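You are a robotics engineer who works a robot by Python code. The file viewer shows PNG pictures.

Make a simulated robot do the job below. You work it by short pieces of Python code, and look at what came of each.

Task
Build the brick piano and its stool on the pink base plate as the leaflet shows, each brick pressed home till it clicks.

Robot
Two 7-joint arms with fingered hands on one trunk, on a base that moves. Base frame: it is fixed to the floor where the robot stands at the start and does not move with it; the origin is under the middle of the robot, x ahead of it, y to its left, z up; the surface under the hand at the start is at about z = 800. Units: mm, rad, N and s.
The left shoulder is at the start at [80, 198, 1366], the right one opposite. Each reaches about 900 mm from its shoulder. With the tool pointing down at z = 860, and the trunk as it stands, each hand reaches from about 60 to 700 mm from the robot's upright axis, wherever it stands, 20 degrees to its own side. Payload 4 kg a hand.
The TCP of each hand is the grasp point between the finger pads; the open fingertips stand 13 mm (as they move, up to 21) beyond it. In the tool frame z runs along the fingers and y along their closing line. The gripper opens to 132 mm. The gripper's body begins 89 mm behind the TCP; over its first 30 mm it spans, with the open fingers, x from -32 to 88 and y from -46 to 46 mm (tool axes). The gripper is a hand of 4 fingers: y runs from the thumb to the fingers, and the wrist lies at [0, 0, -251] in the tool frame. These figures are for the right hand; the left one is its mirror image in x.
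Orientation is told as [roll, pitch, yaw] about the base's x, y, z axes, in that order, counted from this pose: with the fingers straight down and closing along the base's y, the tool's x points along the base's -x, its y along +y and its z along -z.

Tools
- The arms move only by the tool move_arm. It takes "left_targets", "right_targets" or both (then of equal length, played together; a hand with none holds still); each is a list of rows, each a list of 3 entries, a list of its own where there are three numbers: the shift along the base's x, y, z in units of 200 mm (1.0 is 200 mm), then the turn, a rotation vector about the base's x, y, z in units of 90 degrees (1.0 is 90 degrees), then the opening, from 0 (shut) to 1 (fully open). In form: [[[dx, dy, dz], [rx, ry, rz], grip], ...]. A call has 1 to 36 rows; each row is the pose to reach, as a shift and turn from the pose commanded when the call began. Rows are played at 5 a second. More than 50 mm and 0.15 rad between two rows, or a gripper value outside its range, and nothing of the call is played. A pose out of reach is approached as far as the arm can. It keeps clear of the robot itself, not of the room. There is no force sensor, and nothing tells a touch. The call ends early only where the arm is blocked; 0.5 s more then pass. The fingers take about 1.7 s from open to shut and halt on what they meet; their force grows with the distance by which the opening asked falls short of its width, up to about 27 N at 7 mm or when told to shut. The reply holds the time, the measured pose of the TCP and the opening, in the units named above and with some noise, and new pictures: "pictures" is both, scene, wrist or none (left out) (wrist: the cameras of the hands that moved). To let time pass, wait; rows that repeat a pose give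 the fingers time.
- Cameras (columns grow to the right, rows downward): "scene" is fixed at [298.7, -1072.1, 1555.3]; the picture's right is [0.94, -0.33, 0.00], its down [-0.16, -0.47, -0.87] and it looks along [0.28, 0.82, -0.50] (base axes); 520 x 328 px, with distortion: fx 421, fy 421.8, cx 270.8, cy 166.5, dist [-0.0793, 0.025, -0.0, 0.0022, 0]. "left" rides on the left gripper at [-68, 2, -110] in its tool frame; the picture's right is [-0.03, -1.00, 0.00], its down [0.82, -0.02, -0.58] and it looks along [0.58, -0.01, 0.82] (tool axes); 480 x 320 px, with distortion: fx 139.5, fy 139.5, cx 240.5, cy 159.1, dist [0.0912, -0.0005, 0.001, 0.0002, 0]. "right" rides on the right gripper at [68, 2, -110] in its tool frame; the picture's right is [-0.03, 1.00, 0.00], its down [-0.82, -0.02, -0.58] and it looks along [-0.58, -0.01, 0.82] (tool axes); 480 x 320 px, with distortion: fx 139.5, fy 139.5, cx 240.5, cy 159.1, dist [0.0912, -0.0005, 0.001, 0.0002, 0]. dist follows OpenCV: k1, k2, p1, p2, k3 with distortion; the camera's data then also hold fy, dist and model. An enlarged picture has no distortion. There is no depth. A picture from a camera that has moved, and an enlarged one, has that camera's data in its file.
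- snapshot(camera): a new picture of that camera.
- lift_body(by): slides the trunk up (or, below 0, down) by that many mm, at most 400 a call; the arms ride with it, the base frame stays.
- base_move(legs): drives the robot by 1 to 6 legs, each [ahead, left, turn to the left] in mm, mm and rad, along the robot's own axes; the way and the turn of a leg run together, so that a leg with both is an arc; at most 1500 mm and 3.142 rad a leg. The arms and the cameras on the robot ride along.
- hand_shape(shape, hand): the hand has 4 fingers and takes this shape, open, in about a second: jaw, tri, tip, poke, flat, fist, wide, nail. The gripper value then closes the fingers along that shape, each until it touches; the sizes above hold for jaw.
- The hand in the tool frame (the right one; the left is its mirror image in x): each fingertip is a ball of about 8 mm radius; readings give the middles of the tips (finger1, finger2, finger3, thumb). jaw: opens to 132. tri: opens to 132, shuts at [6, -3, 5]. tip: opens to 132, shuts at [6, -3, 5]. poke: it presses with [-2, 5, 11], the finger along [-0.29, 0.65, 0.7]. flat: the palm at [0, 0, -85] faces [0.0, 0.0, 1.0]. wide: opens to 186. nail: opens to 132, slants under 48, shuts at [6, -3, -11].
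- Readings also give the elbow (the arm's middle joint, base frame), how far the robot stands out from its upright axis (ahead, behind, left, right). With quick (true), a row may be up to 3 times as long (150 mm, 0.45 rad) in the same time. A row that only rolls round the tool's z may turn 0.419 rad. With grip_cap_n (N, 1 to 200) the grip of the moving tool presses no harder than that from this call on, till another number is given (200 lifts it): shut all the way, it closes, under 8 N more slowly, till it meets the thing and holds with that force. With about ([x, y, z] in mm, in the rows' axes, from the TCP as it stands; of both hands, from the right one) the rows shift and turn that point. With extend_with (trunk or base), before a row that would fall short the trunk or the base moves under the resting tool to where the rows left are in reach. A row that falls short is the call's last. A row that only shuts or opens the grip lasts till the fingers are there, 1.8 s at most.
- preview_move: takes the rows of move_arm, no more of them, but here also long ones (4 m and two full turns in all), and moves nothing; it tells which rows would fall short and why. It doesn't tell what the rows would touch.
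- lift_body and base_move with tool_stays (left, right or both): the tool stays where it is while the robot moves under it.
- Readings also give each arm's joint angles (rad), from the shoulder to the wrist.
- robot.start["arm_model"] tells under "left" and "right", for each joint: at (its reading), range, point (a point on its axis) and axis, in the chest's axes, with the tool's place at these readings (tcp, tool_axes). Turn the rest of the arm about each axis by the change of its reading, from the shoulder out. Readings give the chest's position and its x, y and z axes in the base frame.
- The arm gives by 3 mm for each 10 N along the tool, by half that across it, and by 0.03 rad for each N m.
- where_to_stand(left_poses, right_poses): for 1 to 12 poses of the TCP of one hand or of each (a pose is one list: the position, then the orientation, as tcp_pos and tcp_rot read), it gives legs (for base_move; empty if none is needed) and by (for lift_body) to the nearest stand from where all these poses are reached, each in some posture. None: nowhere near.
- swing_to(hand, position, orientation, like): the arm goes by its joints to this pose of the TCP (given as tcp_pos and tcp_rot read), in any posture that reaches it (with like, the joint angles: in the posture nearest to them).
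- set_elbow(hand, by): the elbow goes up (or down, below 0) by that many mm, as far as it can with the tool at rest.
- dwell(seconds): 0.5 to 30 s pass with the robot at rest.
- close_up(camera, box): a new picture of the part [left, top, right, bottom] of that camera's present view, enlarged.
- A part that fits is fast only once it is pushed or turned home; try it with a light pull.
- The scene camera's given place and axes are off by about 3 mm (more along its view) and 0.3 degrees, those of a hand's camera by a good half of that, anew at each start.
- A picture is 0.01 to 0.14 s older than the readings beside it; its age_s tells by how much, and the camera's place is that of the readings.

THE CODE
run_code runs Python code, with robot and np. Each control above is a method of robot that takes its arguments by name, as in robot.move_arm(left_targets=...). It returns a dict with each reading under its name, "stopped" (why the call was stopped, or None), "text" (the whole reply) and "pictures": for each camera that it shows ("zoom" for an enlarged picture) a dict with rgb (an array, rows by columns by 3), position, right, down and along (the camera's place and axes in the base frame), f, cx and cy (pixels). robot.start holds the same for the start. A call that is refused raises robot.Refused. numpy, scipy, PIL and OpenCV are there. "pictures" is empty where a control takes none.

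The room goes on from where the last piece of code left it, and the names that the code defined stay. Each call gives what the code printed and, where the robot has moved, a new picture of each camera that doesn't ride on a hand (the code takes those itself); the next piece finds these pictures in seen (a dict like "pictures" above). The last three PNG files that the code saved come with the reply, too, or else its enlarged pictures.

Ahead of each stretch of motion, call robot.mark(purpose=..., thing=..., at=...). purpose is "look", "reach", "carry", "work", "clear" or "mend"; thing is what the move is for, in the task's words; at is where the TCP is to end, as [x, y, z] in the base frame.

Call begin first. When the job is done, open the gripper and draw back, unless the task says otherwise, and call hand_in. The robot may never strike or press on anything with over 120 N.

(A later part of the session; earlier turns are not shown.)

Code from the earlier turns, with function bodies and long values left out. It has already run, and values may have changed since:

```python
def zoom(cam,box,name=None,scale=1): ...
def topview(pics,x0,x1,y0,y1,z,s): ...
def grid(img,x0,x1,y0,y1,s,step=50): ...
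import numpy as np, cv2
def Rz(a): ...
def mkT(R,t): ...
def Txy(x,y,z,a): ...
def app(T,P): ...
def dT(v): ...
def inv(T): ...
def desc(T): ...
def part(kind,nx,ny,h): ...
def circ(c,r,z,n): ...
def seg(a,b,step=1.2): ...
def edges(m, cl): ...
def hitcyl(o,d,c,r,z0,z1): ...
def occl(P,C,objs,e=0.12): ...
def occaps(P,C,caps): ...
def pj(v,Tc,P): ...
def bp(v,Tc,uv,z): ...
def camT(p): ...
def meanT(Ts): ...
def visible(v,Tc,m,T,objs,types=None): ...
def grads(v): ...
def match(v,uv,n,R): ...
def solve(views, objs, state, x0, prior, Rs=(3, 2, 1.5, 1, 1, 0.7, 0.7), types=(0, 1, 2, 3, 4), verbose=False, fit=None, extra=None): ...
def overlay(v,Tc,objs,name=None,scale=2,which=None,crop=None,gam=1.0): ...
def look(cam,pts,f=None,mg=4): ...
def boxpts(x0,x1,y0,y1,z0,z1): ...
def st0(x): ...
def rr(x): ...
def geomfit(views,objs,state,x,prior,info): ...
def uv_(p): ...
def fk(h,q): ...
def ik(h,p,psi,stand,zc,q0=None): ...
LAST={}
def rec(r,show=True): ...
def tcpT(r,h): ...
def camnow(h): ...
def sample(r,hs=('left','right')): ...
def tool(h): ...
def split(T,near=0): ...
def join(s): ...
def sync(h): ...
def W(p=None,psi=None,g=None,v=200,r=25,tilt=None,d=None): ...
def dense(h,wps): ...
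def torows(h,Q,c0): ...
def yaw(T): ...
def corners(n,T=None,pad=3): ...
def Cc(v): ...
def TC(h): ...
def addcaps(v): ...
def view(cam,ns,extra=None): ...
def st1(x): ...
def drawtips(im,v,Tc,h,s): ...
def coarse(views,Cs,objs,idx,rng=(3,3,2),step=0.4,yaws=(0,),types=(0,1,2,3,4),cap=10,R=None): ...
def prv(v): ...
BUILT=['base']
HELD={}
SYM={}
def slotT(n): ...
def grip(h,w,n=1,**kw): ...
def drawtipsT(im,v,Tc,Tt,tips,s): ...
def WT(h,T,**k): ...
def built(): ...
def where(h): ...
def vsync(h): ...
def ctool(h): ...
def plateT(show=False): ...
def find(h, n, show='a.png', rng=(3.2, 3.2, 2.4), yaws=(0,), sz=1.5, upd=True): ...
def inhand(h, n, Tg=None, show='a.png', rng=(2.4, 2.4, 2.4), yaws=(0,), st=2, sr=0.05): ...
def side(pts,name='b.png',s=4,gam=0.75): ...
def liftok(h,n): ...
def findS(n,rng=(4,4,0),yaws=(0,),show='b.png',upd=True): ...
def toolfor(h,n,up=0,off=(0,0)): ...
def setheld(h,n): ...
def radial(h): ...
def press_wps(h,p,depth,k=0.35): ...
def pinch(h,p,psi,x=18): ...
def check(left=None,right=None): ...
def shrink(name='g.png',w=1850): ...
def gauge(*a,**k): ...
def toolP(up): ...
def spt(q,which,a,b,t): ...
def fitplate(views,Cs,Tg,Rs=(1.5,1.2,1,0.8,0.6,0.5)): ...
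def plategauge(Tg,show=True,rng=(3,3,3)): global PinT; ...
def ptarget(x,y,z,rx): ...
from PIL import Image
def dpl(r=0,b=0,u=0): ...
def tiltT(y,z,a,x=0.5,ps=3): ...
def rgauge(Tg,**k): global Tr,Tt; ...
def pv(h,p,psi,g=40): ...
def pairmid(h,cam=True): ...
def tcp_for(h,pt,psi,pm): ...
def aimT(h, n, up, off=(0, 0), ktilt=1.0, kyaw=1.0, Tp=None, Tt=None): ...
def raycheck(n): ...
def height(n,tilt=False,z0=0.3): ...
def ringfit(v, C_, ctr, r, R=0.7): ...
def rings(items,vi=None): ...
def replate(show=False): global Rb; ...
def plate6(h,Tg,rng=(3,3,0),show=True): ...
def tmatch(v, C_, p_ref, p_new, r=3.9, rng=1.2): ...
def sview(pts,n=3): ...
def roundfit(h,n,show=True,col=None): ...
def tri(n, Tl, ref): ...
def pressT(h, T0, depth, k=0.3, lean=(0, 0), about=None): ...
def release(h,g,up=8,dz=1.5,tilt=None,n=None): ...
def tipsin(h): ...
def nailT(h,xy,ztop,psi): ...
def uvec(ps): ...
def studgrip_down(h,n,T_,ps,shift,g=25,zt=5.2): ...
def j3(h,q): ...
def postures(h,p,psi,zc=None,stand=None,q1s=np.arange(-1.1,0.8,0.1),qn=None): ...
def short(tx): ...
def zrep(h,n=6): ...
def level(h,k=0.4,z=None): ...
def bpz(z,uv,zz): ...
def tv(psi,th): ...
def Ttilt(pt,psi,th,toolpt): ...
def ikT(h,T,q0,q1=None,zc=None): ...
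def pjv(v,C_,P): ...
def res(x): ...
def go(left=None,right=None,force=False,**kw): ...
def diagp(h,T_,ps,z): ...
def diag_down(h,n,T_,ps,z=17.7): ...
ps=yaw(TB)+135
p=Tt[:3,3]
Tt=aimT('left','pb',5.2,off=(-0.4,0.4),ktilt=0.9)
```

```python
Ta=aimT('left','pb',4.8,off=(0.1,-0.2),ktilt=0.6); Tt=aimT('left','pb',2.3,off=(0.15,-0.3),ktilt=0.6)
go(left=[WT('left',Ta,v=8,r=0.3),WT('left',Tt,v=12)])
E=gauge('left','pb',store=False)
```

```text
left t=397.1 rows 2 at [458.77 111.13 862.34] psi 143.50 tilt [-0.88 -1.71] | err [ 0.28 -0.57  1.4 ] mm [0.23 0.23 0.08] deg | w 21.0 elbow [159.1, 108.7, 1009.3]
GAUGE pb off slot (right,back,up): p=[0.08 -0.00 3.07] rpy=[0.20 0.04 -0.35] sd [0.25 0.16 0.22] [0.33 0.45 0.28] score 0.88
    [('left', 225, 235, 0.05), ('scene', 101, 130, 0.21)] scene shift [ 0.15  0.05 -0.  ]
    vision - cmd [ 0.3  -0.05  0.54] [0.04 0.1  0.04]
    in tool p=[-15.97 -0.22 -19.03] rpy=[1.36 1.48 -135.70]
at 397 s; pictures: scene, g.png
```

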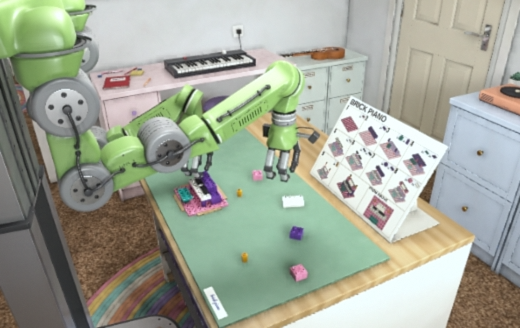

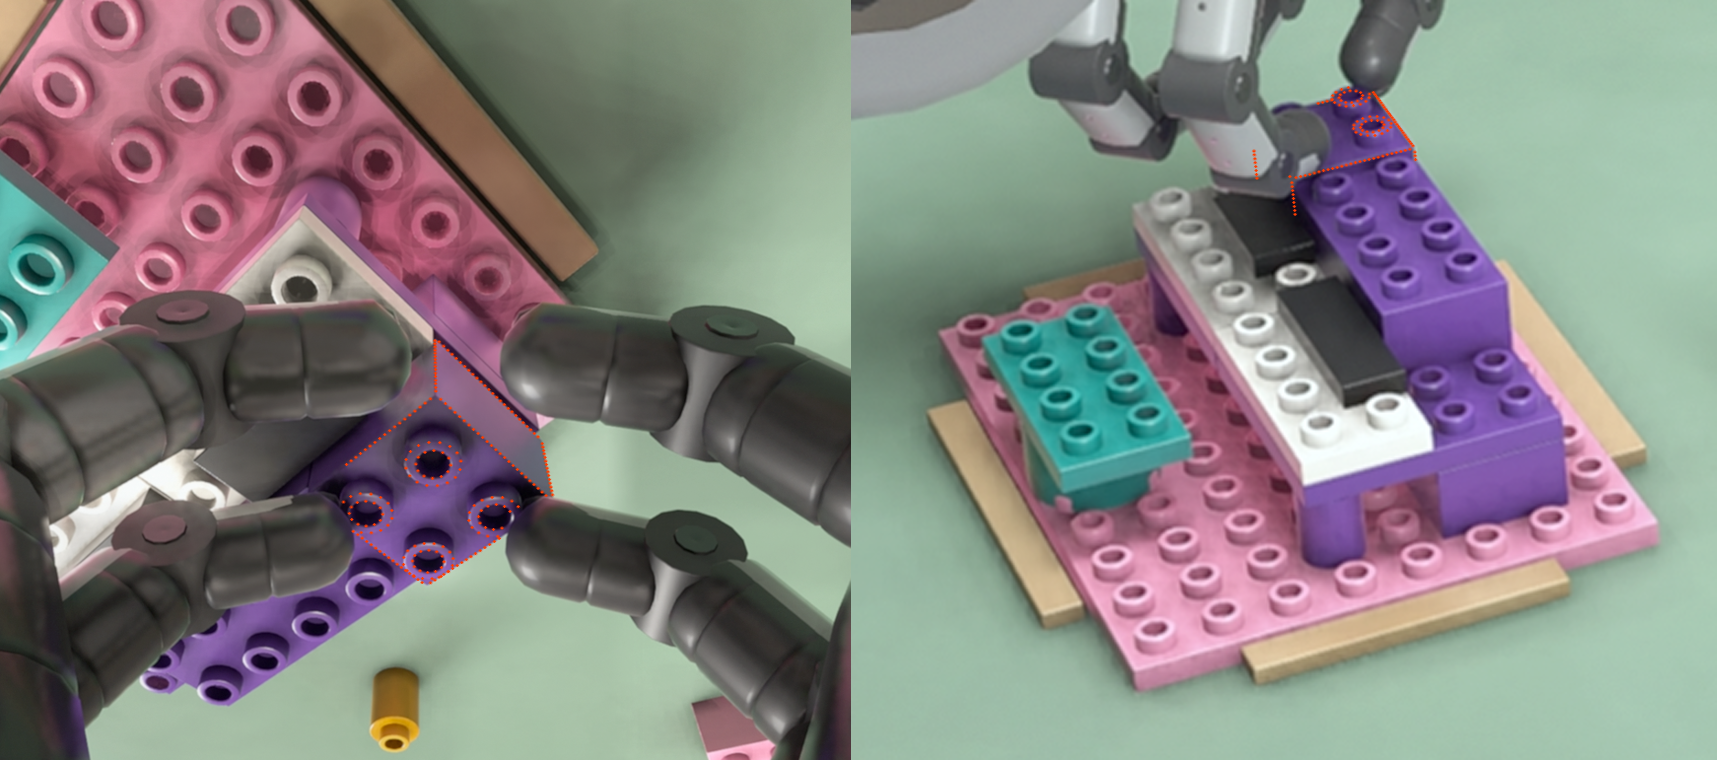

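```python
T0=ctool('left')
robot.mark(purpose='work',thing='purple 2x2 brick',at=[float(x) for x in toolfor('left','pb',0)[:3,3]])
go(left=[WT('left',pressT('left',T0,14.5,k=0.22,lean=(0.5,0.8),about=app(T0,np.array([18,0,0.]))),v=22)])
E=gauge('left','pb',Tg=slotT('pb')@Txy(0,0,0.6,0),rng=(1.2,1.2,2),store=False); tipsin('left'); height('pb')
```

```text
left t=398.1 rows 4 at [457.21 111.27 856.08] psi 143.06 tilt [-0.79 -2.  ] | err [ 1.92 -0.51  9.35] mm [-0.06 -0.92 -0.36] deg | w 22.7 elbow [155.3, 110.9, 1005.4]
GAUGE pb off slot (right,back,up): p=[0.23 0.00 0.17] rpy=[0.66 -0.96 -0.33] sd [0.28 0.19 0.25] [0.36 0.48 0.29] score 0.88
    [('left', 215, 221, 0.05), ('scene', 77, 110, 0.21)] scene shift [ 0.14  0.04 -0.  ]
    vision - cmd [ 2.84 -0.43  8.78] [-0.21 -1.04 -0.36]
    in tool p=[-16.50 -0.80 -16.03] rpy=[0.26 1.31 -135.28]
tips in part [[-32.8, 16.1, 27.7], [-14.9, -15.3, 28.7], [15.4, 14.5, 29.0], [-13.8, 36.3, 28.8]]
HEIGHT pb left+scene -0.22±0.10 | left -0.22±0.10 | scene 0.00±0.38
at 398 s; pictures: scene, g.png
```

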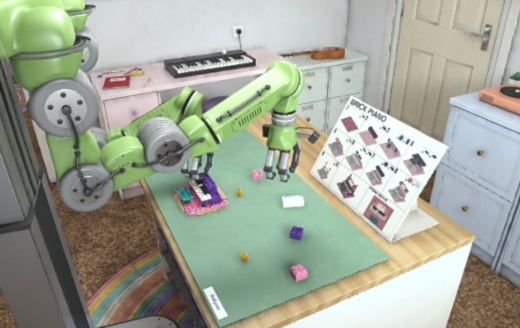

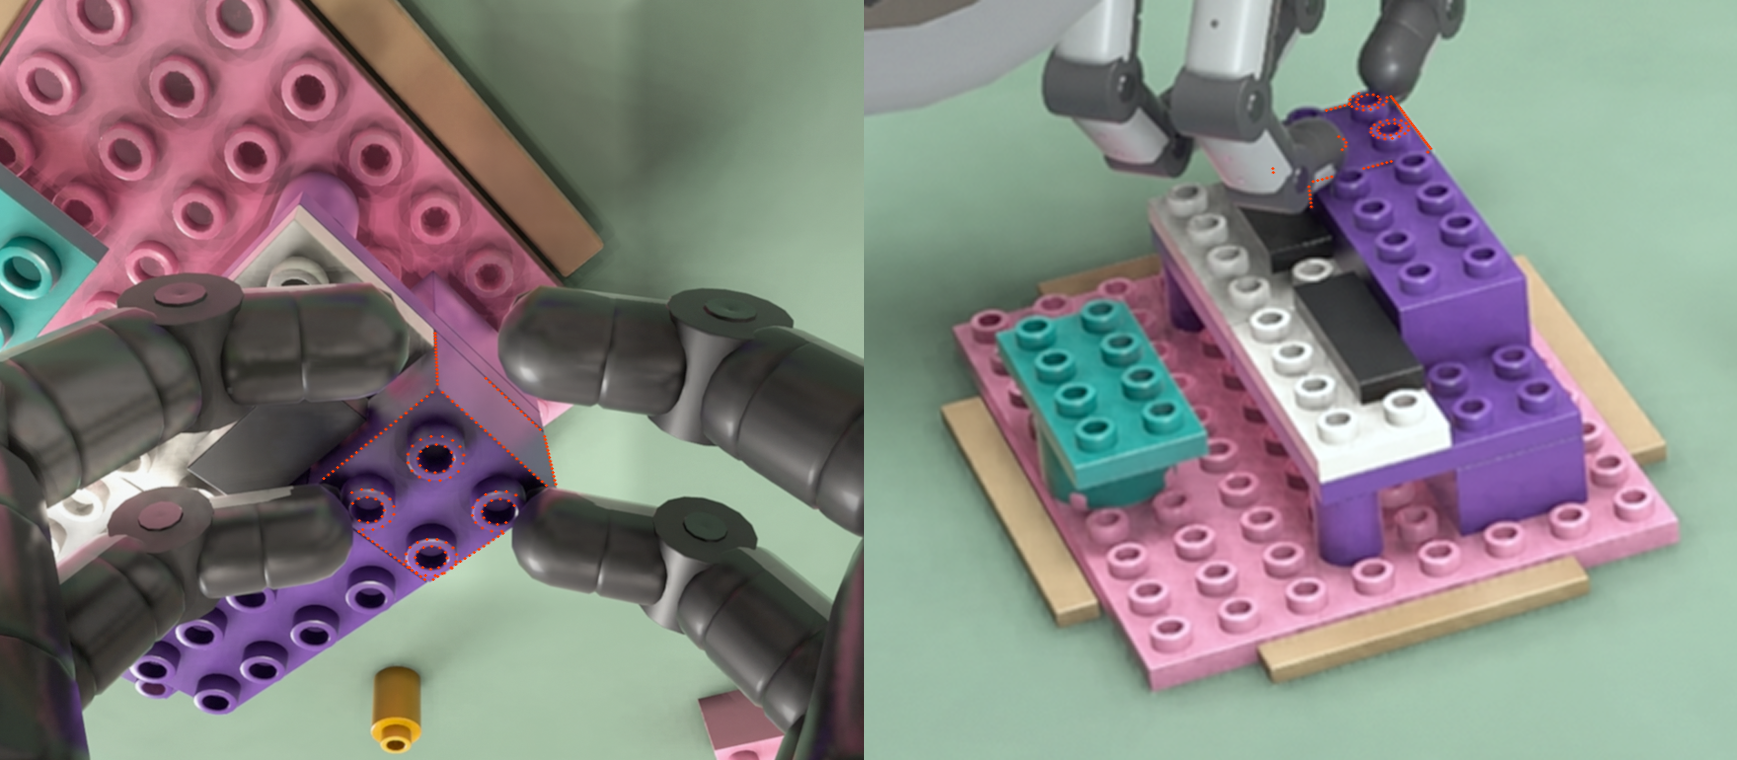

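```python
height('pb',tilt=True)
E=gauge('left','pb',Tg=slotT('pb'),rng=(0.4,0.4,0.4),store=False,show=False); height('pb',tilt=True)
z=zoom('scene',[198,166,222,182]); im=(255*(z['rgb']/255.)**0.7).astype(np.uint8); Image.fromarray(im).resize((im.shape[1]*2,im.shape[0]*2),Image.LANCZOS).save('a.png')
z=zoom('left',[215,120,275,200]); im=(255*(z['rgb']/255.)**0.6).astype(np.uint8); Image.fromarray(im).resize((im.shape[1]*2,im.shape[0]*2),Image.LANCZOS).save('b.png')
```

```text
HEIGHT pb left+scene 0.22±0.13 tilt [-0.52 -0.76] | left 0.23±0.14 tilt [-0.54 -0.77] | scene 0.09±0.45 tilt [-0.47 -0.85]
GAUGE pb off slot (right,back,up): p=[0.22 0.01 0.15] rpy=[0.71 -0.94 -0.39] sd [0.28 0.18 0.25] [0.35 0.47 0.29] score 0.85
    [('left', 213, 219, 0.05), ('scene', 80, 110, 0.21)] scene shift [ 0.16  0.03 -0.  ]
    vision - cmd [ 2.82 -0.43  8.77] [-0.23 -1.05 -0.37]
    in tool p=[-16.50 -0.83 -16.04] rpy=[0.29 1.27 -135.33]
HEIGHT pb left+scene 0.22±0.12 tilt [-0.53 -0.82] | left 0.25±0.14 tilt [-0.56 -0.84] | scene 0.06±0.43 tilt [-0.4  -0.76]
at 398 s; pictures: a.png, b.png
```

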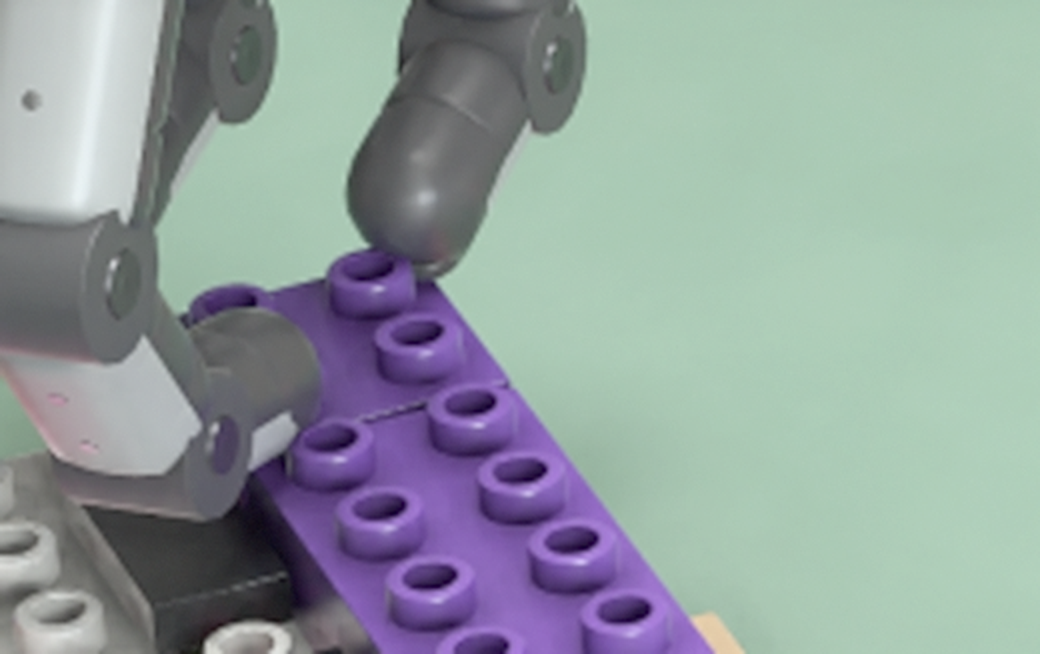

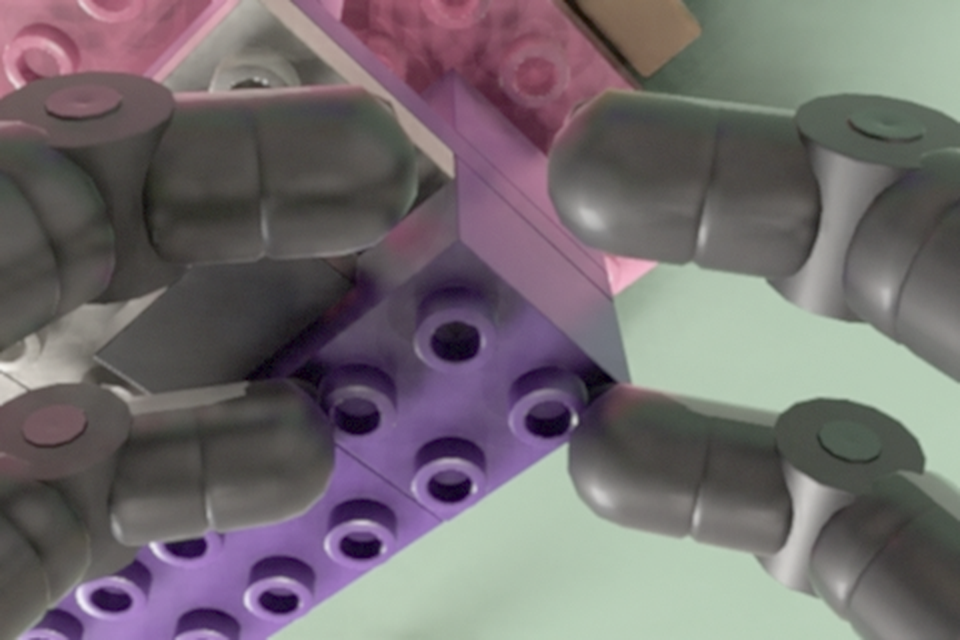

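```python
go(left=[W(d=dpl(1.0,1.0,-3.5)-0.2*3.5*radial('left'),v=12)])
E=gauge('left','pb',Tg=slotT('pb'),rng=(0.8,0.8,0.8),store=False,show=False); height('pb',tilt=True); tipsin('left')
z=zoom('scene',[198,166,222,182]); im=(255*(z['rgb']/255.)**0.7).astype(np.uint8); Image.fromarray(im).resize((im.shape[1]*2,im.shape[0]*2),Image.LANCZOS).save('a.png')
```

```text
left t=398.9 rows 2 at [457.33 112.02 854.43] psi 143.17 tilt [-0.88 -2.18] | err [ 1.6   1.08 11.2 ] mm [-0.15 -1.1  -0.24] deg | w 23.4 elbow [153.4, 112.1, 1002.5]
GAUGE pb off slot (right,back,up): p=[0.11 -0.07 -0.10] rpy=[-0.08 -0.94 -0.24] sd [0.3  0.21 0.26] [0.38 0.47 0.29] score 0.89
    [('left', 209, 217, 0.04), ('scene', 79, 111, 0.19)] scene shift [ 0.17  0.04 -0.  ]
    vision - cmd [ 2.09  0.18 11.26] [-0.45 -1.25 -0.36]
    in tool p=[-16.44 -1.24 -15.37] rpy=[0.55 2.23 -135.17]
HEIGHT pb left+scene -0.12±0.13 tilt [-0.67 -0.06] | left -0.11±0.14 tilt [-0.68 -0.08] | scene -0.19±0.45 tilt [ 0.11 -0.27]
tips in part [[-33.5, 15.9, 26.4], [-15.2, -15.2, 28.8], [15.0, 14.8, 29.9], [-14.4, 36.2, 27.7]]
at 399 s; pictures: scene, a.png
```

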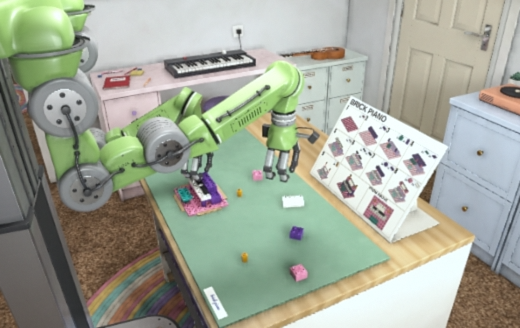

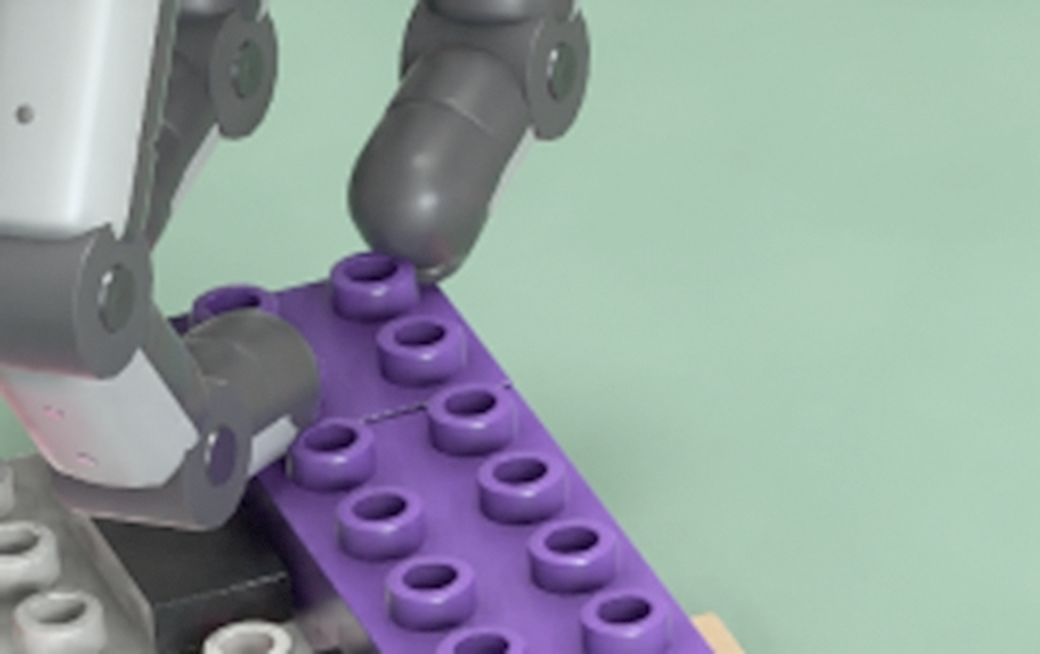

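```python
robot.mark(purpose='clear',thing='purple 2x2 brick',at=[float(x) for x in tool('left')[:3,3]+[0,0,14]])
release('left',35,up=11,dz=3.0)
HELD['left']=None
replate()
E=gauge('left','pb',Tg=slotT('pb'),rng=(0.8,0.8,0.8),store=False,show=False); height('pb',tilt=True)
z=zoom('scene',[198,166,222,182]); im=(255*(z['rgb']/255.)**0.7).astype(np.uint8); Image.fromarray(im).resize((im.shape[1]*2,im.shape[0]*2),Image.LANCZOS).save('a.png')
```

```text
vision - cmd [ 2.09  0.18 11.26] [-0.45 -1.25 -0.36]
left t=399.8 rows 2 at [458.97 112.3  857.12] psi 143.38 tilt [-1.11 -2.4 ] | err [ 1.16  1.18 -0.37] mm [ 0.08 -0.07 -0.03] deg | w 21.3 elbow [153.0, 113.7, 1005.8]
[[-18.9, 25.0, -11.0], [17.8, 26.9, -11.3], [18.2, -26.2, -10.9], [-17.3, -24.6, -11.2]]
left t=401.9 rows 2 at [458.12 110.52 868.19] psi 143.46 tilt [-1.03 -2.23] | err [ 0.31 -0.61 -0.3 ] mm [0.15 0.09 0.04] deg | w 35.3 elbow [156.9, 110.5, 1010.3]
plate moved [-0.11 -0.09] deg 0.06 score 0.89 vs home p=[0.74 0.75 0.00] rpy=[0.00 0.00 -0.02]
GAUGE pb off slot (right,back,up): p=[-0.05 -0.16 0.11] rpy=[-0.27 -0.49 -0.24] sd [0.25 0.18 0.23] [0.37 0.46 0.3 ] score 0.88
    [('left', 273, 280, 0.06), ('scene', 108, 139, 0.17)] scene shift [ 0.02 -0.02 -0.  ]
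    vision - cmd [-0.35 -0.59 -0.87] [-0.02 -0.03  0.08]
    in tool p=[-15.51 -1.58 -28.27] rpy=[1.03 2.44 -135.56]
HEIGHT pb left+scene -0.01±0.13 tilt [-0.45 -0.  ] | left -0.00±0.16 tilt [-0.46 -0.01] | scene -0.10±0.41 tilt [-0.37 -0.11]
at 402 s; pictures: scene, a.png
```

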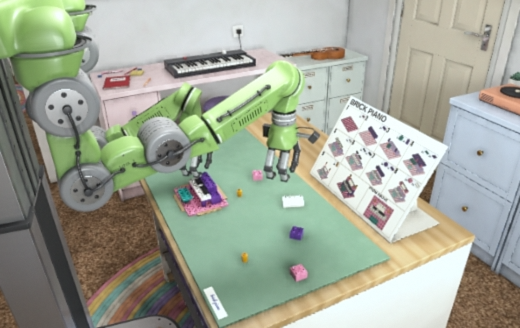

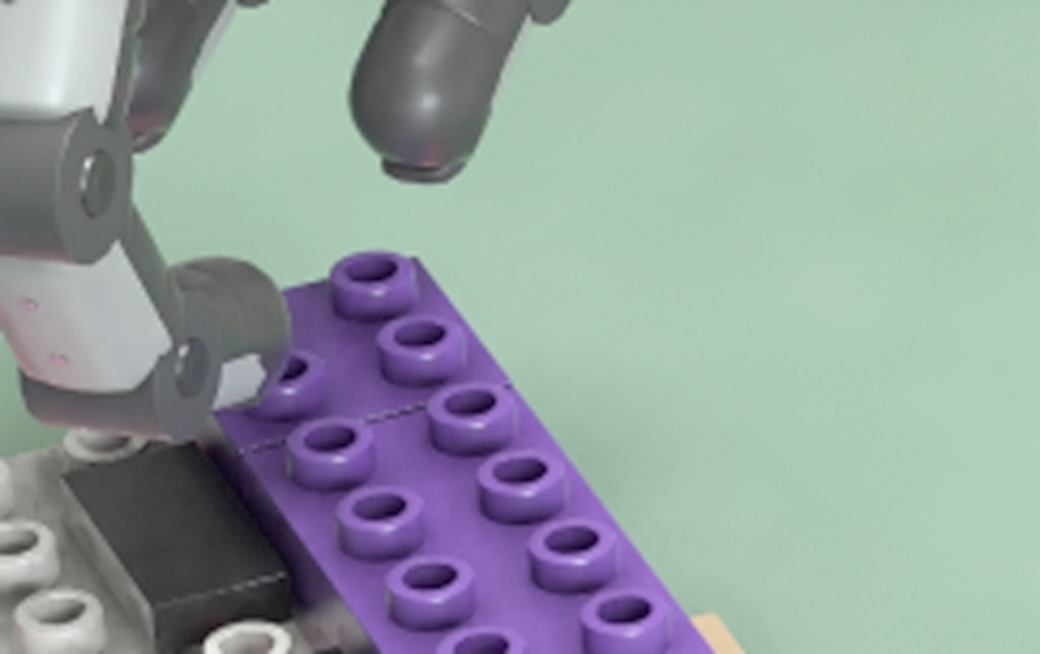

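```python
BUILT.append('pb')
T_=findS('pa',show=None); ps=yaw(T_)+135; p=diagp('right',T_,ps,17.7); print(ps,p)
robot.mark(purpose='reach',thing='second purple 2x2 brick',at=[float(x) for x in p])
go(left=[W(d=[14,0,18],tilt=[0,0],v=80,r=12),W([560,165,892],psi=132,v=160,r=50),W([650,285,892],psi=122,g=34,v=160)],right=[W(p+[0,0,50],psi=ps,g=34,v=130,r=20),W(p+[0,0,17],v=50)])
TB=find('right','pa',rng=(4,4,2.4),yaws=(-1.5,0,1.5))
```

```text
view 0 obj 0 n 293 / 304 med 0.27 px (0.13 mm)
scene pa p=[665.47 -225.68 807.99] rpy=[0.00 0.00 -37.85] moved [-0.07 -0.18] score 0.92
97.14696707298782 [ 667.71326439 -243.53964047  825.68522276]
left t=405.2 rows 11 at [648.9  285.56 890.81] psi 121.60 tilt [0.22 0.12] | err [-1.1   0.56 -1.19] mm [ 0.22  0.12 -0.4 ] deg | w 35.2 elbow [362.0, 183.3, 1075.2]
right t=405.2 rows 11 at [ 668.37 -242.02  842.64] psi 97.05 tilt [-0.03 -0.2 ] | err [ 0.66  1.52 -0.04] mm [-0.03 -0.2  -0.09] deg | w 32.6 elbow [357.0, -269.8, 1064.9]
 view 0 obj 0 n 304 / 316 med 0.17 px (0.04 mm)
found pa p=[664.64 -223.94 807.52] rpy=[0.00 0.00 -37.99] vs map [-0.84  1.74 -0.47] cmd-rep [-0.66 -1.52  0.04] sd [0.06 0.22 0.34 0.01] score 0.81
at 405 s; pictures: scene, a.png
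```

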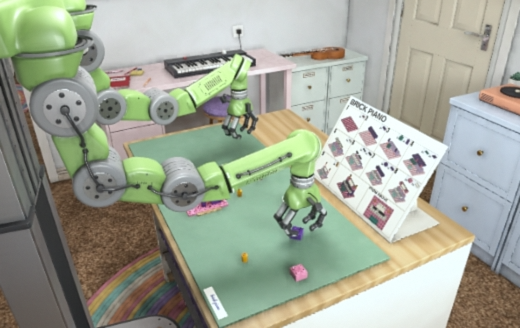

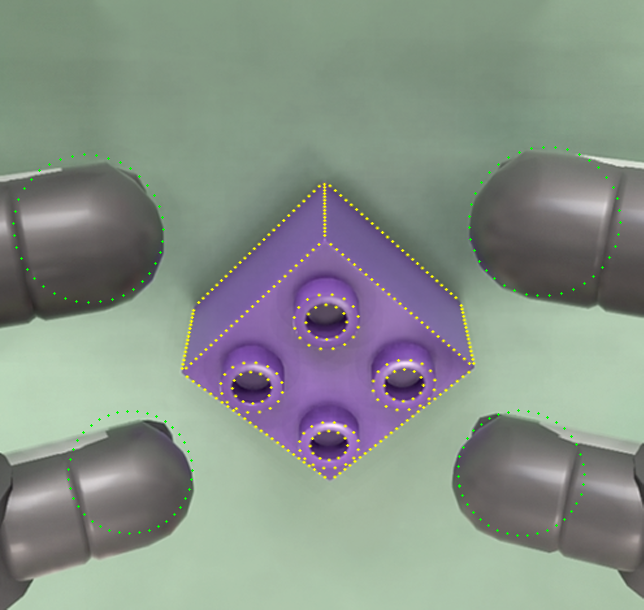

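```python
ps=yaw(TB)+135
diag_down('right','pa',TB,ps,z=17.4)
```

```text
right t=406.5 rows 4 at [ 666.71 -239.7   825.62] psi 97.18 tilt [ 0.04 -0.19] | err [0.17 2.12 0.7 ] mm [ 0.04 -0.19  0.16] deg | w 32.6 elbow [354.8, -266.9, 1058.1]
 view 0 obj 0 n 299 / 301 med 0.21 px (0.04 mm)
held pa in tool p=[17.20 -0.29 -17.72] rpy=[0.23 0.43 -135.14] sd [0.17 0.17 0.28] [0.32 0.32 0.27] score 0.81
tips in part [[7.0, -42.4, 28.5], [-19.0, -17.5, 28.1], [16.9, 18.4, 26.9], [42.2, -7.4, 28.6]]
at 407 s; pictures: scene, b.png
```

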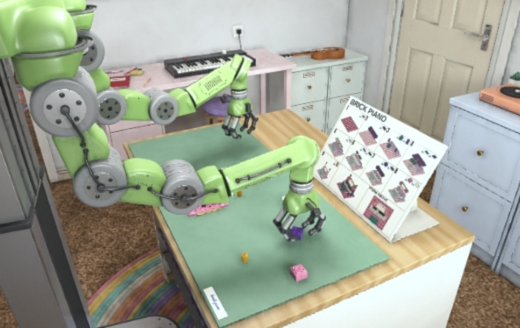

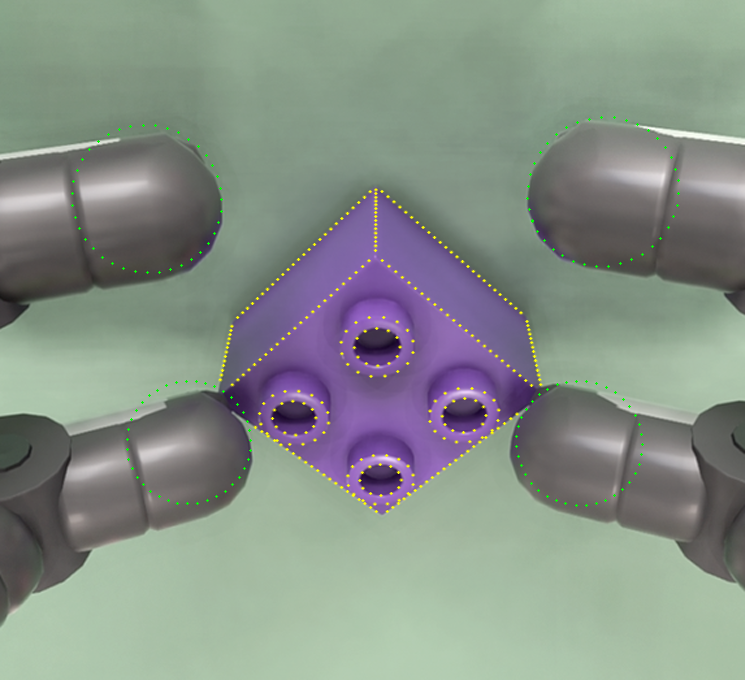

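```python
r=grip('right',19,grip_cap_n=5)
SYM['pa']=0
robot.mark(purpose='carry',thing='second purple 2x2 brick',at=[float(x) for x in toolfor('right','pa',0)[:3,3]])
go(right=[W(d=[0,0,10],v=30)])
T=inhand('right','pa',rng=(2,2,2.4),yaws=(-2,0,2),show='b.png'); tipsin('right'); print(desc(toolfor('right','pa',0)),LAST['right_fingertips'])
```

```text
right t=411.7 width 23.2 tips [[18.3, 14.6, -12.5], [-17.5, 21.1, -11.1], [-18.1, -21.5, -11.4], [18.2, -19.2, -12.6]] off [0.19 2.48 1.04]
right t=412.4 rows 2 at [ 666.95 -239.78  834.97] psi 97.11 tilt [-0.01 -0.18] | err [0.41 2.05 0.05] mm [-0.01 -0.18  0.1 ] deg | w 23.2 elbow [356.8, -270.5, 1057.8]
 view 0 obj 0 n 244 / 253 med 0.20 px (0.04 mm)
held pa in tool p=[16.64 -0.17 -18.35] rpy=[0.13 0.05 -135.19] sd [0.18 0.23 0.32] [0.39 0.36 0.3 ] score 0.80
tips in part [[14.4, -35.0, 30.9], [-15.6, -14.4, 29.5], [13.8, 15.7, 27.6], [38.1, -11.0, 31.0]]
p=[475.76 -6.28 858.37] rpy=[179.94 -0.13 -126.66] [[18.3, 14.6, -12.5], [-17.5, 21.1, -11.1], [-17.9, -21.0, -9.3], [18.2, -19.2, -12.6]]
at 413 s; pictures: scene, b.png
```

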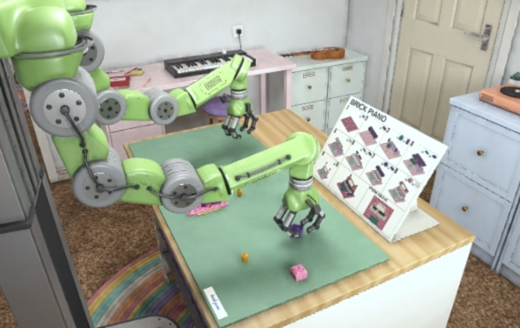

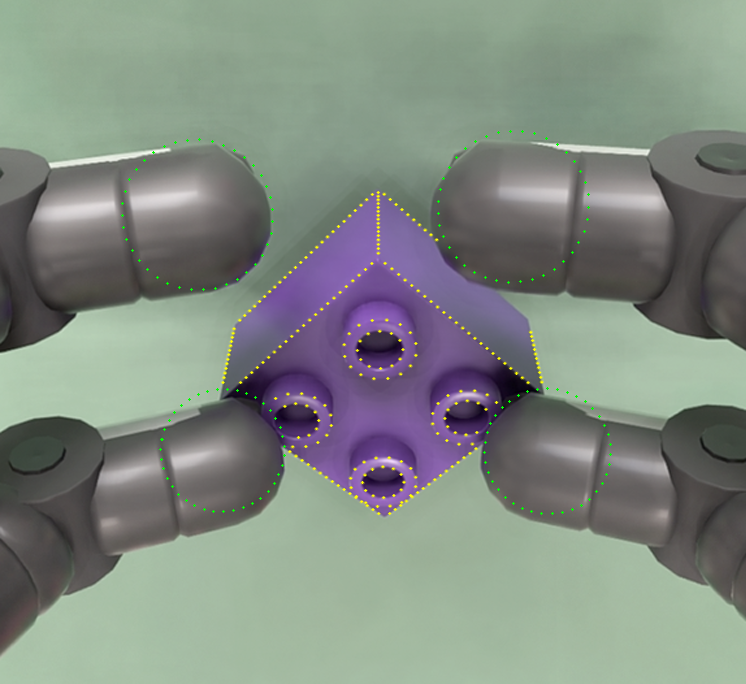

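```python
Tt=toolfor('right','pa',10,off=(3,3)); p=Tt[:3,3]
go(right=[W(d=[-8,8,24],v=70,r=15),W(p+dpl(22,14,9),psi=56,v=170,r=15),WT('right',Tt,v=45)])
E=gauge('right','pa')
```

```text
right t=415.6 rows 13 at [479.03  -7.54 867.87] psi 53.64 tilt [0.01 0.06] | err [-0.13  1.28 -0.5 ] mm [ 0.08 -0.06  0.29] deg | w 23.2 elbow [259.7, -204.8, 1023.5]
GAUGE pa off slot (right,back,up): p=[2.71 2.93 10.94] rpy=[-0.56 -0.19 0.55] sd [0.18 0.2  0.28] [0.4  0.34 0.25] score 0.85
    [('right', 239, 255, 0.04), ('scene', 147, 190, 0.17)] scene shift [ 0.03 -0.31  0.  ]
    vision - cmd [0.16 0.53 0.79] [0.05 0.08 0.18]
    in tool p=[16.27 -0.18 -18.19] rpy=[-0.35 -0.20 -134.82]
at 416 s; pictures: scene, g.png
```

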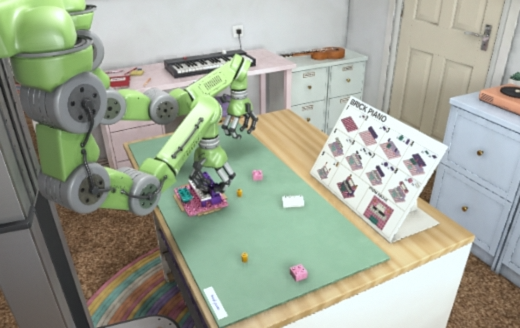

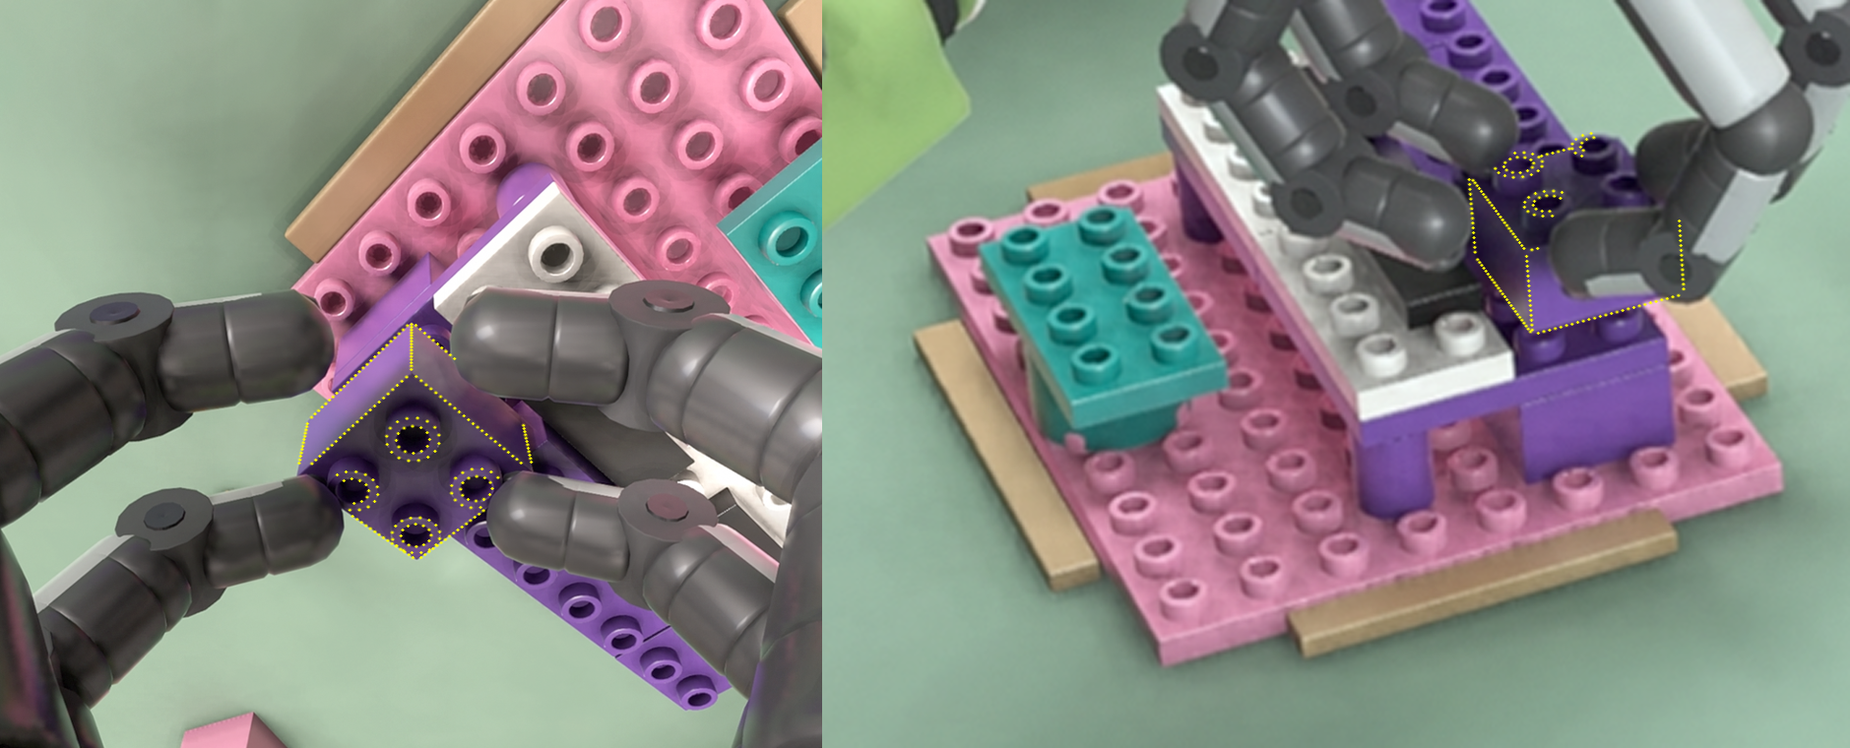

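```python
Tt=aimT('right','pa',5.2,off=(0.5,0.5),ktilt=0.9)
go(right=[WT('right',Tt,v=18)])
E=gauge('right','pa',show=False); Image.new('RGB',(8,8)).save('n.png')
```

```text
right t=416.3 rows 2 at [476.07  -5.31 864.49] psi 52.64 tilt [ 0.21 -0.52] | err [-0.27  1.12  1.21] mm [-0.01 -0.25 -0.33] deg | w 23.2 elbow [256.7, -207.8, 1019.0]
GAUGE pa off slot (right,back,up): p=[1.18 0.21 5.37] rpy=[-0.13 -0.03 -0.40] sd [0.18 0.24 0.28] [0.44 0.34 0.27] score 0.81
    [('right', 239, 251, 0.04), ('scene', 119, 174, 0.21)] scene shift [ 0.04 -0.3   0.  ]
    vision - cmd [-0.25 -0.62  0.08] [-0.03 -0.14 -0.42]
    in tool p=[16.22 -0.12 -18.12] rpy=[-0.56 -0.16 -134.80]
at 416 s; pictures: scene, n.png
```

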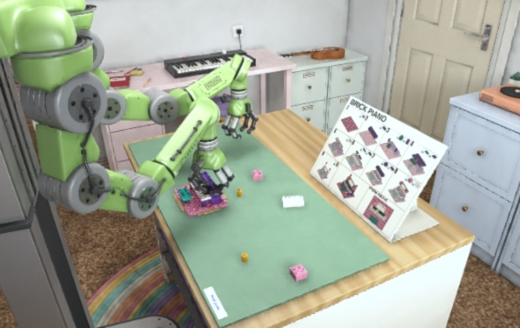

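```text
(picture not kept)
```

```python
Ta=aimT('right','pa',4.9,off=(-0.25,-0.15),ktilt=0.6); Tt=aimT('right','pa',2.3,off=(-0.3,-0.25),ktilt=0.6)
go(right=[WT('right',Ta,v=8,r=0.3),WT('right',Tt,v=12)])
E=gauge('right','pa',store=False)
```

```text
right t=416.8 rows 2 at [475.28  -4.51 860.17] psi 53.10 tilt [ 0.13 -0.59] | err [-0.21  1.23 -0.1 ] mm [-0.09 -0.11  0.15] deg | w 23.2 elbow [254.0, -208.5, 1019.5]
GAUGE pa off slot (right,back,up): p=[-0.11 -0.02 3.37] rpy=[1.07 -0.24 0.15] sd [0.18 0.27 0.29] [0.47 0.34 0.27] score 0.82
    [('right', 237, 246, 0.05), ('scene', 114, 155, 0.2)] scene shift [ 0.13 -0.33 -0.01]
    vision - cmd [-0.19  0.1   1.11] [ 0.06 -0.01  0.16]
    in tool p=[16.27 -0.69 -18.17] rpy=[0.54 -0.45 -134.81]
at 417 s; pictures: scene, g.png
```

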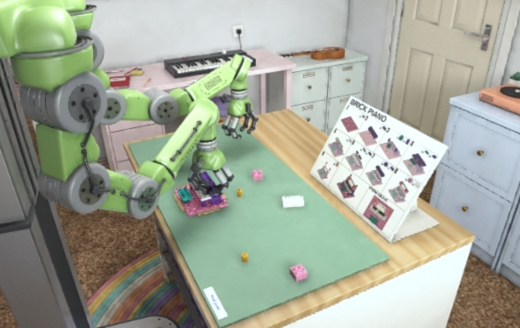

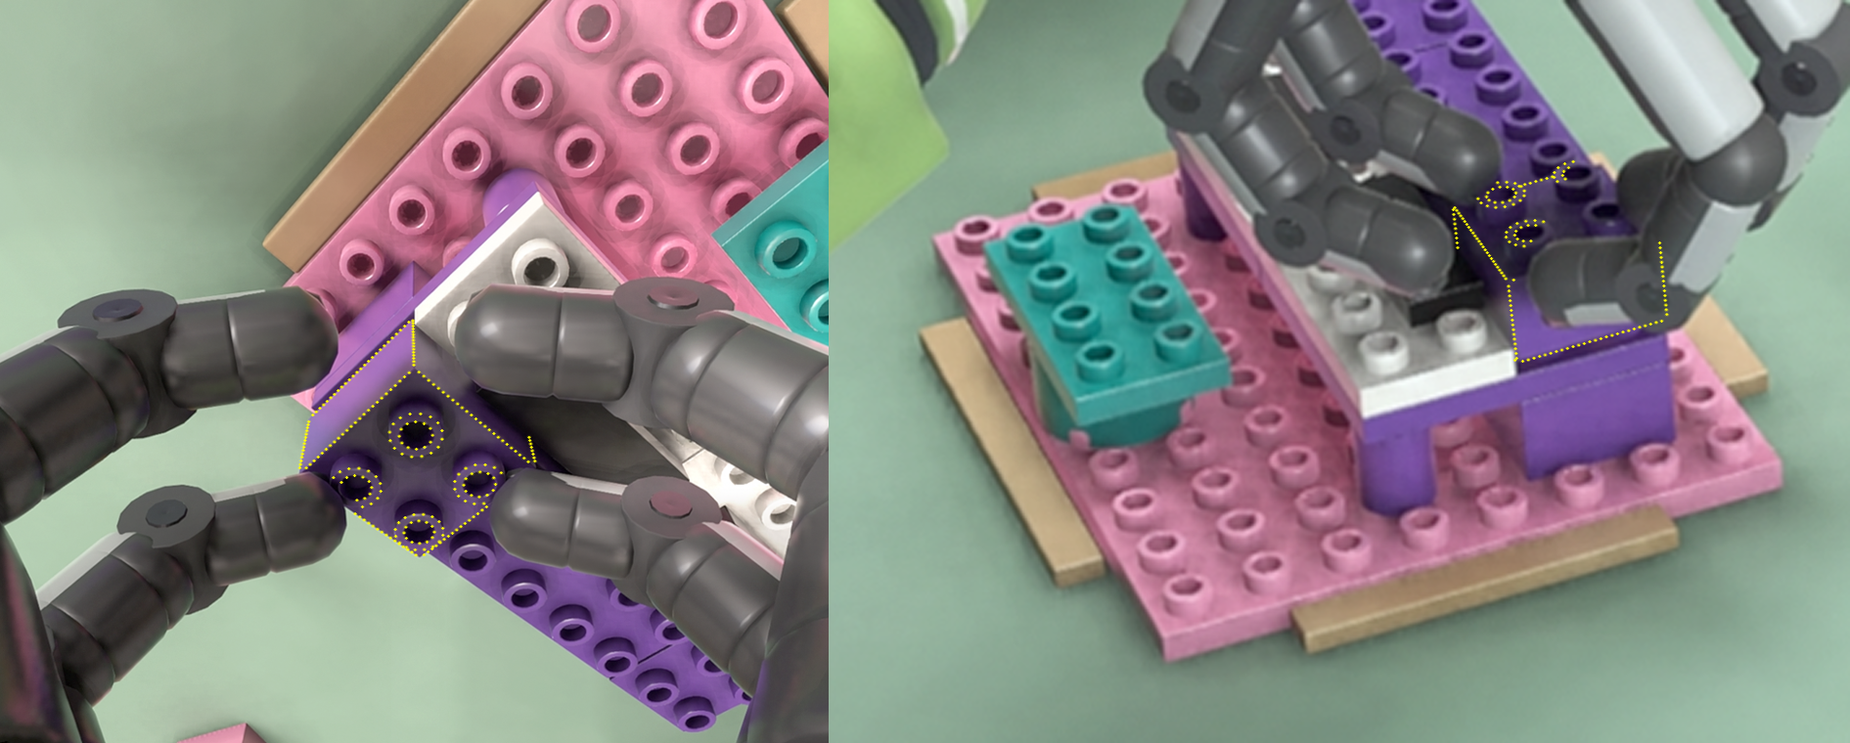

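```python
T0=ctool('right')
robot.mark(purpose='work',thing='second purple 2x2 brick',at=[float(x) for x in toolfor('right','pa',0)[:3,3]])
Tq=Txy(*dpl(-0.6,0.8,0),0)@pressT('right',T0,17.5,k=0.22,lean=(-0.5,0.6),about=app(T0,np.array([-18,0,0.])))
go(right=[WT('right',Tq,v=22)])
E=gauge('right','pa',Tg=slotT('pa')@Txy(0,0,0.4,0),rng=(1.2,1.2,1.6),store=False); tipsin('right'); height('pa',tilt=True)
```

```text
right t=418.0 rows 4 at [476.94  -3.51 854.02] psi 53.20 tilt [ 0.94 -0.57] | err [ 3.53  4.18 11.01] mm [ 1.3  -0.61  0.25] deg | w 24.9 elbow [254.4, -208.2, 1016.3]
GAUGE pa off slot (right,back,up): p=[-0.24 0.14 1.67] rpy=[-3.02 1.80 -0.05] sd [0.17 0.25 0.28] [0.42 0.32 0.26] score 0.74
    [('right', 237, 241, 0.04), ('scene', 139, 164, 0.2)] scene shift [ 0.19 -0.3  -0.  ]
    vision - cmd [ 2.06  2.94 12.45] [ 1.38 -0.48  0.23]
    in tool p=[15.56 -1.26 -14.11] rpy=[-3.60 0.85 -135.10]
tips in part [[12.4, -36.7, 24.5], [-17.1, -15.8, 27.9], [13.6, 14.9, 27.5], [36.2, -12.8, 26.5]]
HEIGHT pa right+scene 0.29±0.23 tilt [-1.41  0.07] | right 0.46±0.26 tilt [-0.49  0.26] | scene 0.56±0.54 tilt [-0.8  0.6]
at 418 s; pictures: scene, g.png
```

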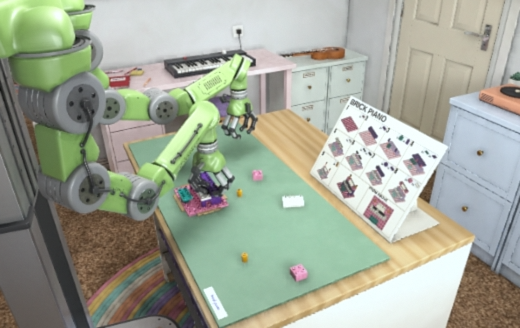

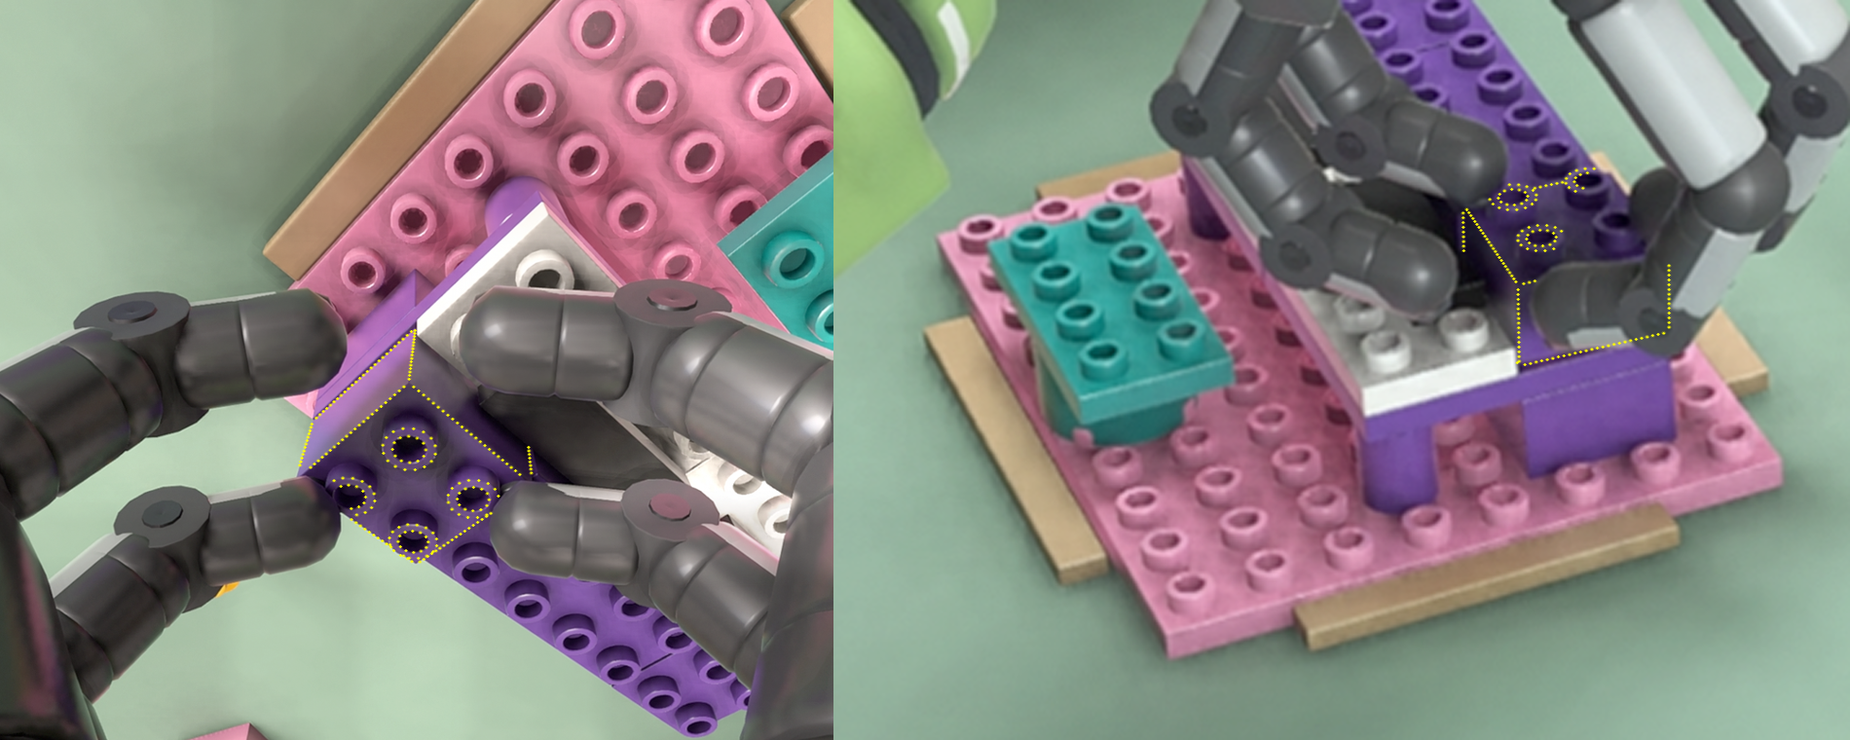

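```python
T0=ctool('right')
Tq=Txy(*dpl(0,-2.4,0),0)@pressT('right',T0,0,k=0,lean=(-0.8,-1.5),about=app(T0,np.array([-18,0,-12.])))
go(right=[WT('right',Tq,v=8)])
E=gauge('right','pa',Tg=slotT('pa')@dT(np.r_[0,0,0.6,np.radians([-1,0.6,0])]),rng=(1.2,1.2,1.6),store=False); tipsin('right'); height('pa',tilt=True)
```

```text
right t=419.0 rows 2 at [473.61  -3.51 855.85] psi 53.22 tilt [ 0.35 -2.2 ] | err [ 2.24  4.63 12.98] mm [ 1.29 -0.65  0.28] deg | w 24.9 elbow [248.8, -208.8, 1013.2]
GAUGE pa off slot (right,back,up): p=[-0.26 0.13 1.62] rpy=[-2.99 1.99 -0.00] sd [0.17 0.27 0.29] [0.43 0.32 0.26] score 0.79
    [('right', 238, 245, 0.03), ('scene', 106, 140, 0.24)] scene shift [ 0.22 -0.43  0.  ]
    vision - cmd [ 3.89  3.58 12.48] [ 1.5  -0.46  0.24]
    in tool p=[15.41 -1.14 -14.22] rpy=[-5.07 1.72 -135.11]
tips in part [[12.0, -37.2, 23.9], [-17.9, -14.9, 28.1], [13.1, 14.4, 28.2], [35.7, -13.3, 26.8]]
HEIGHT pa right+scene 1.11±0.24 tilt [0.96 0.8 ] | right 1.19±0.26 tilt [1.04 0.86] | scene 0.48±0.70 tilt [ 0.63 -0.19]
at 419 s; pictures: scene, g.png
```

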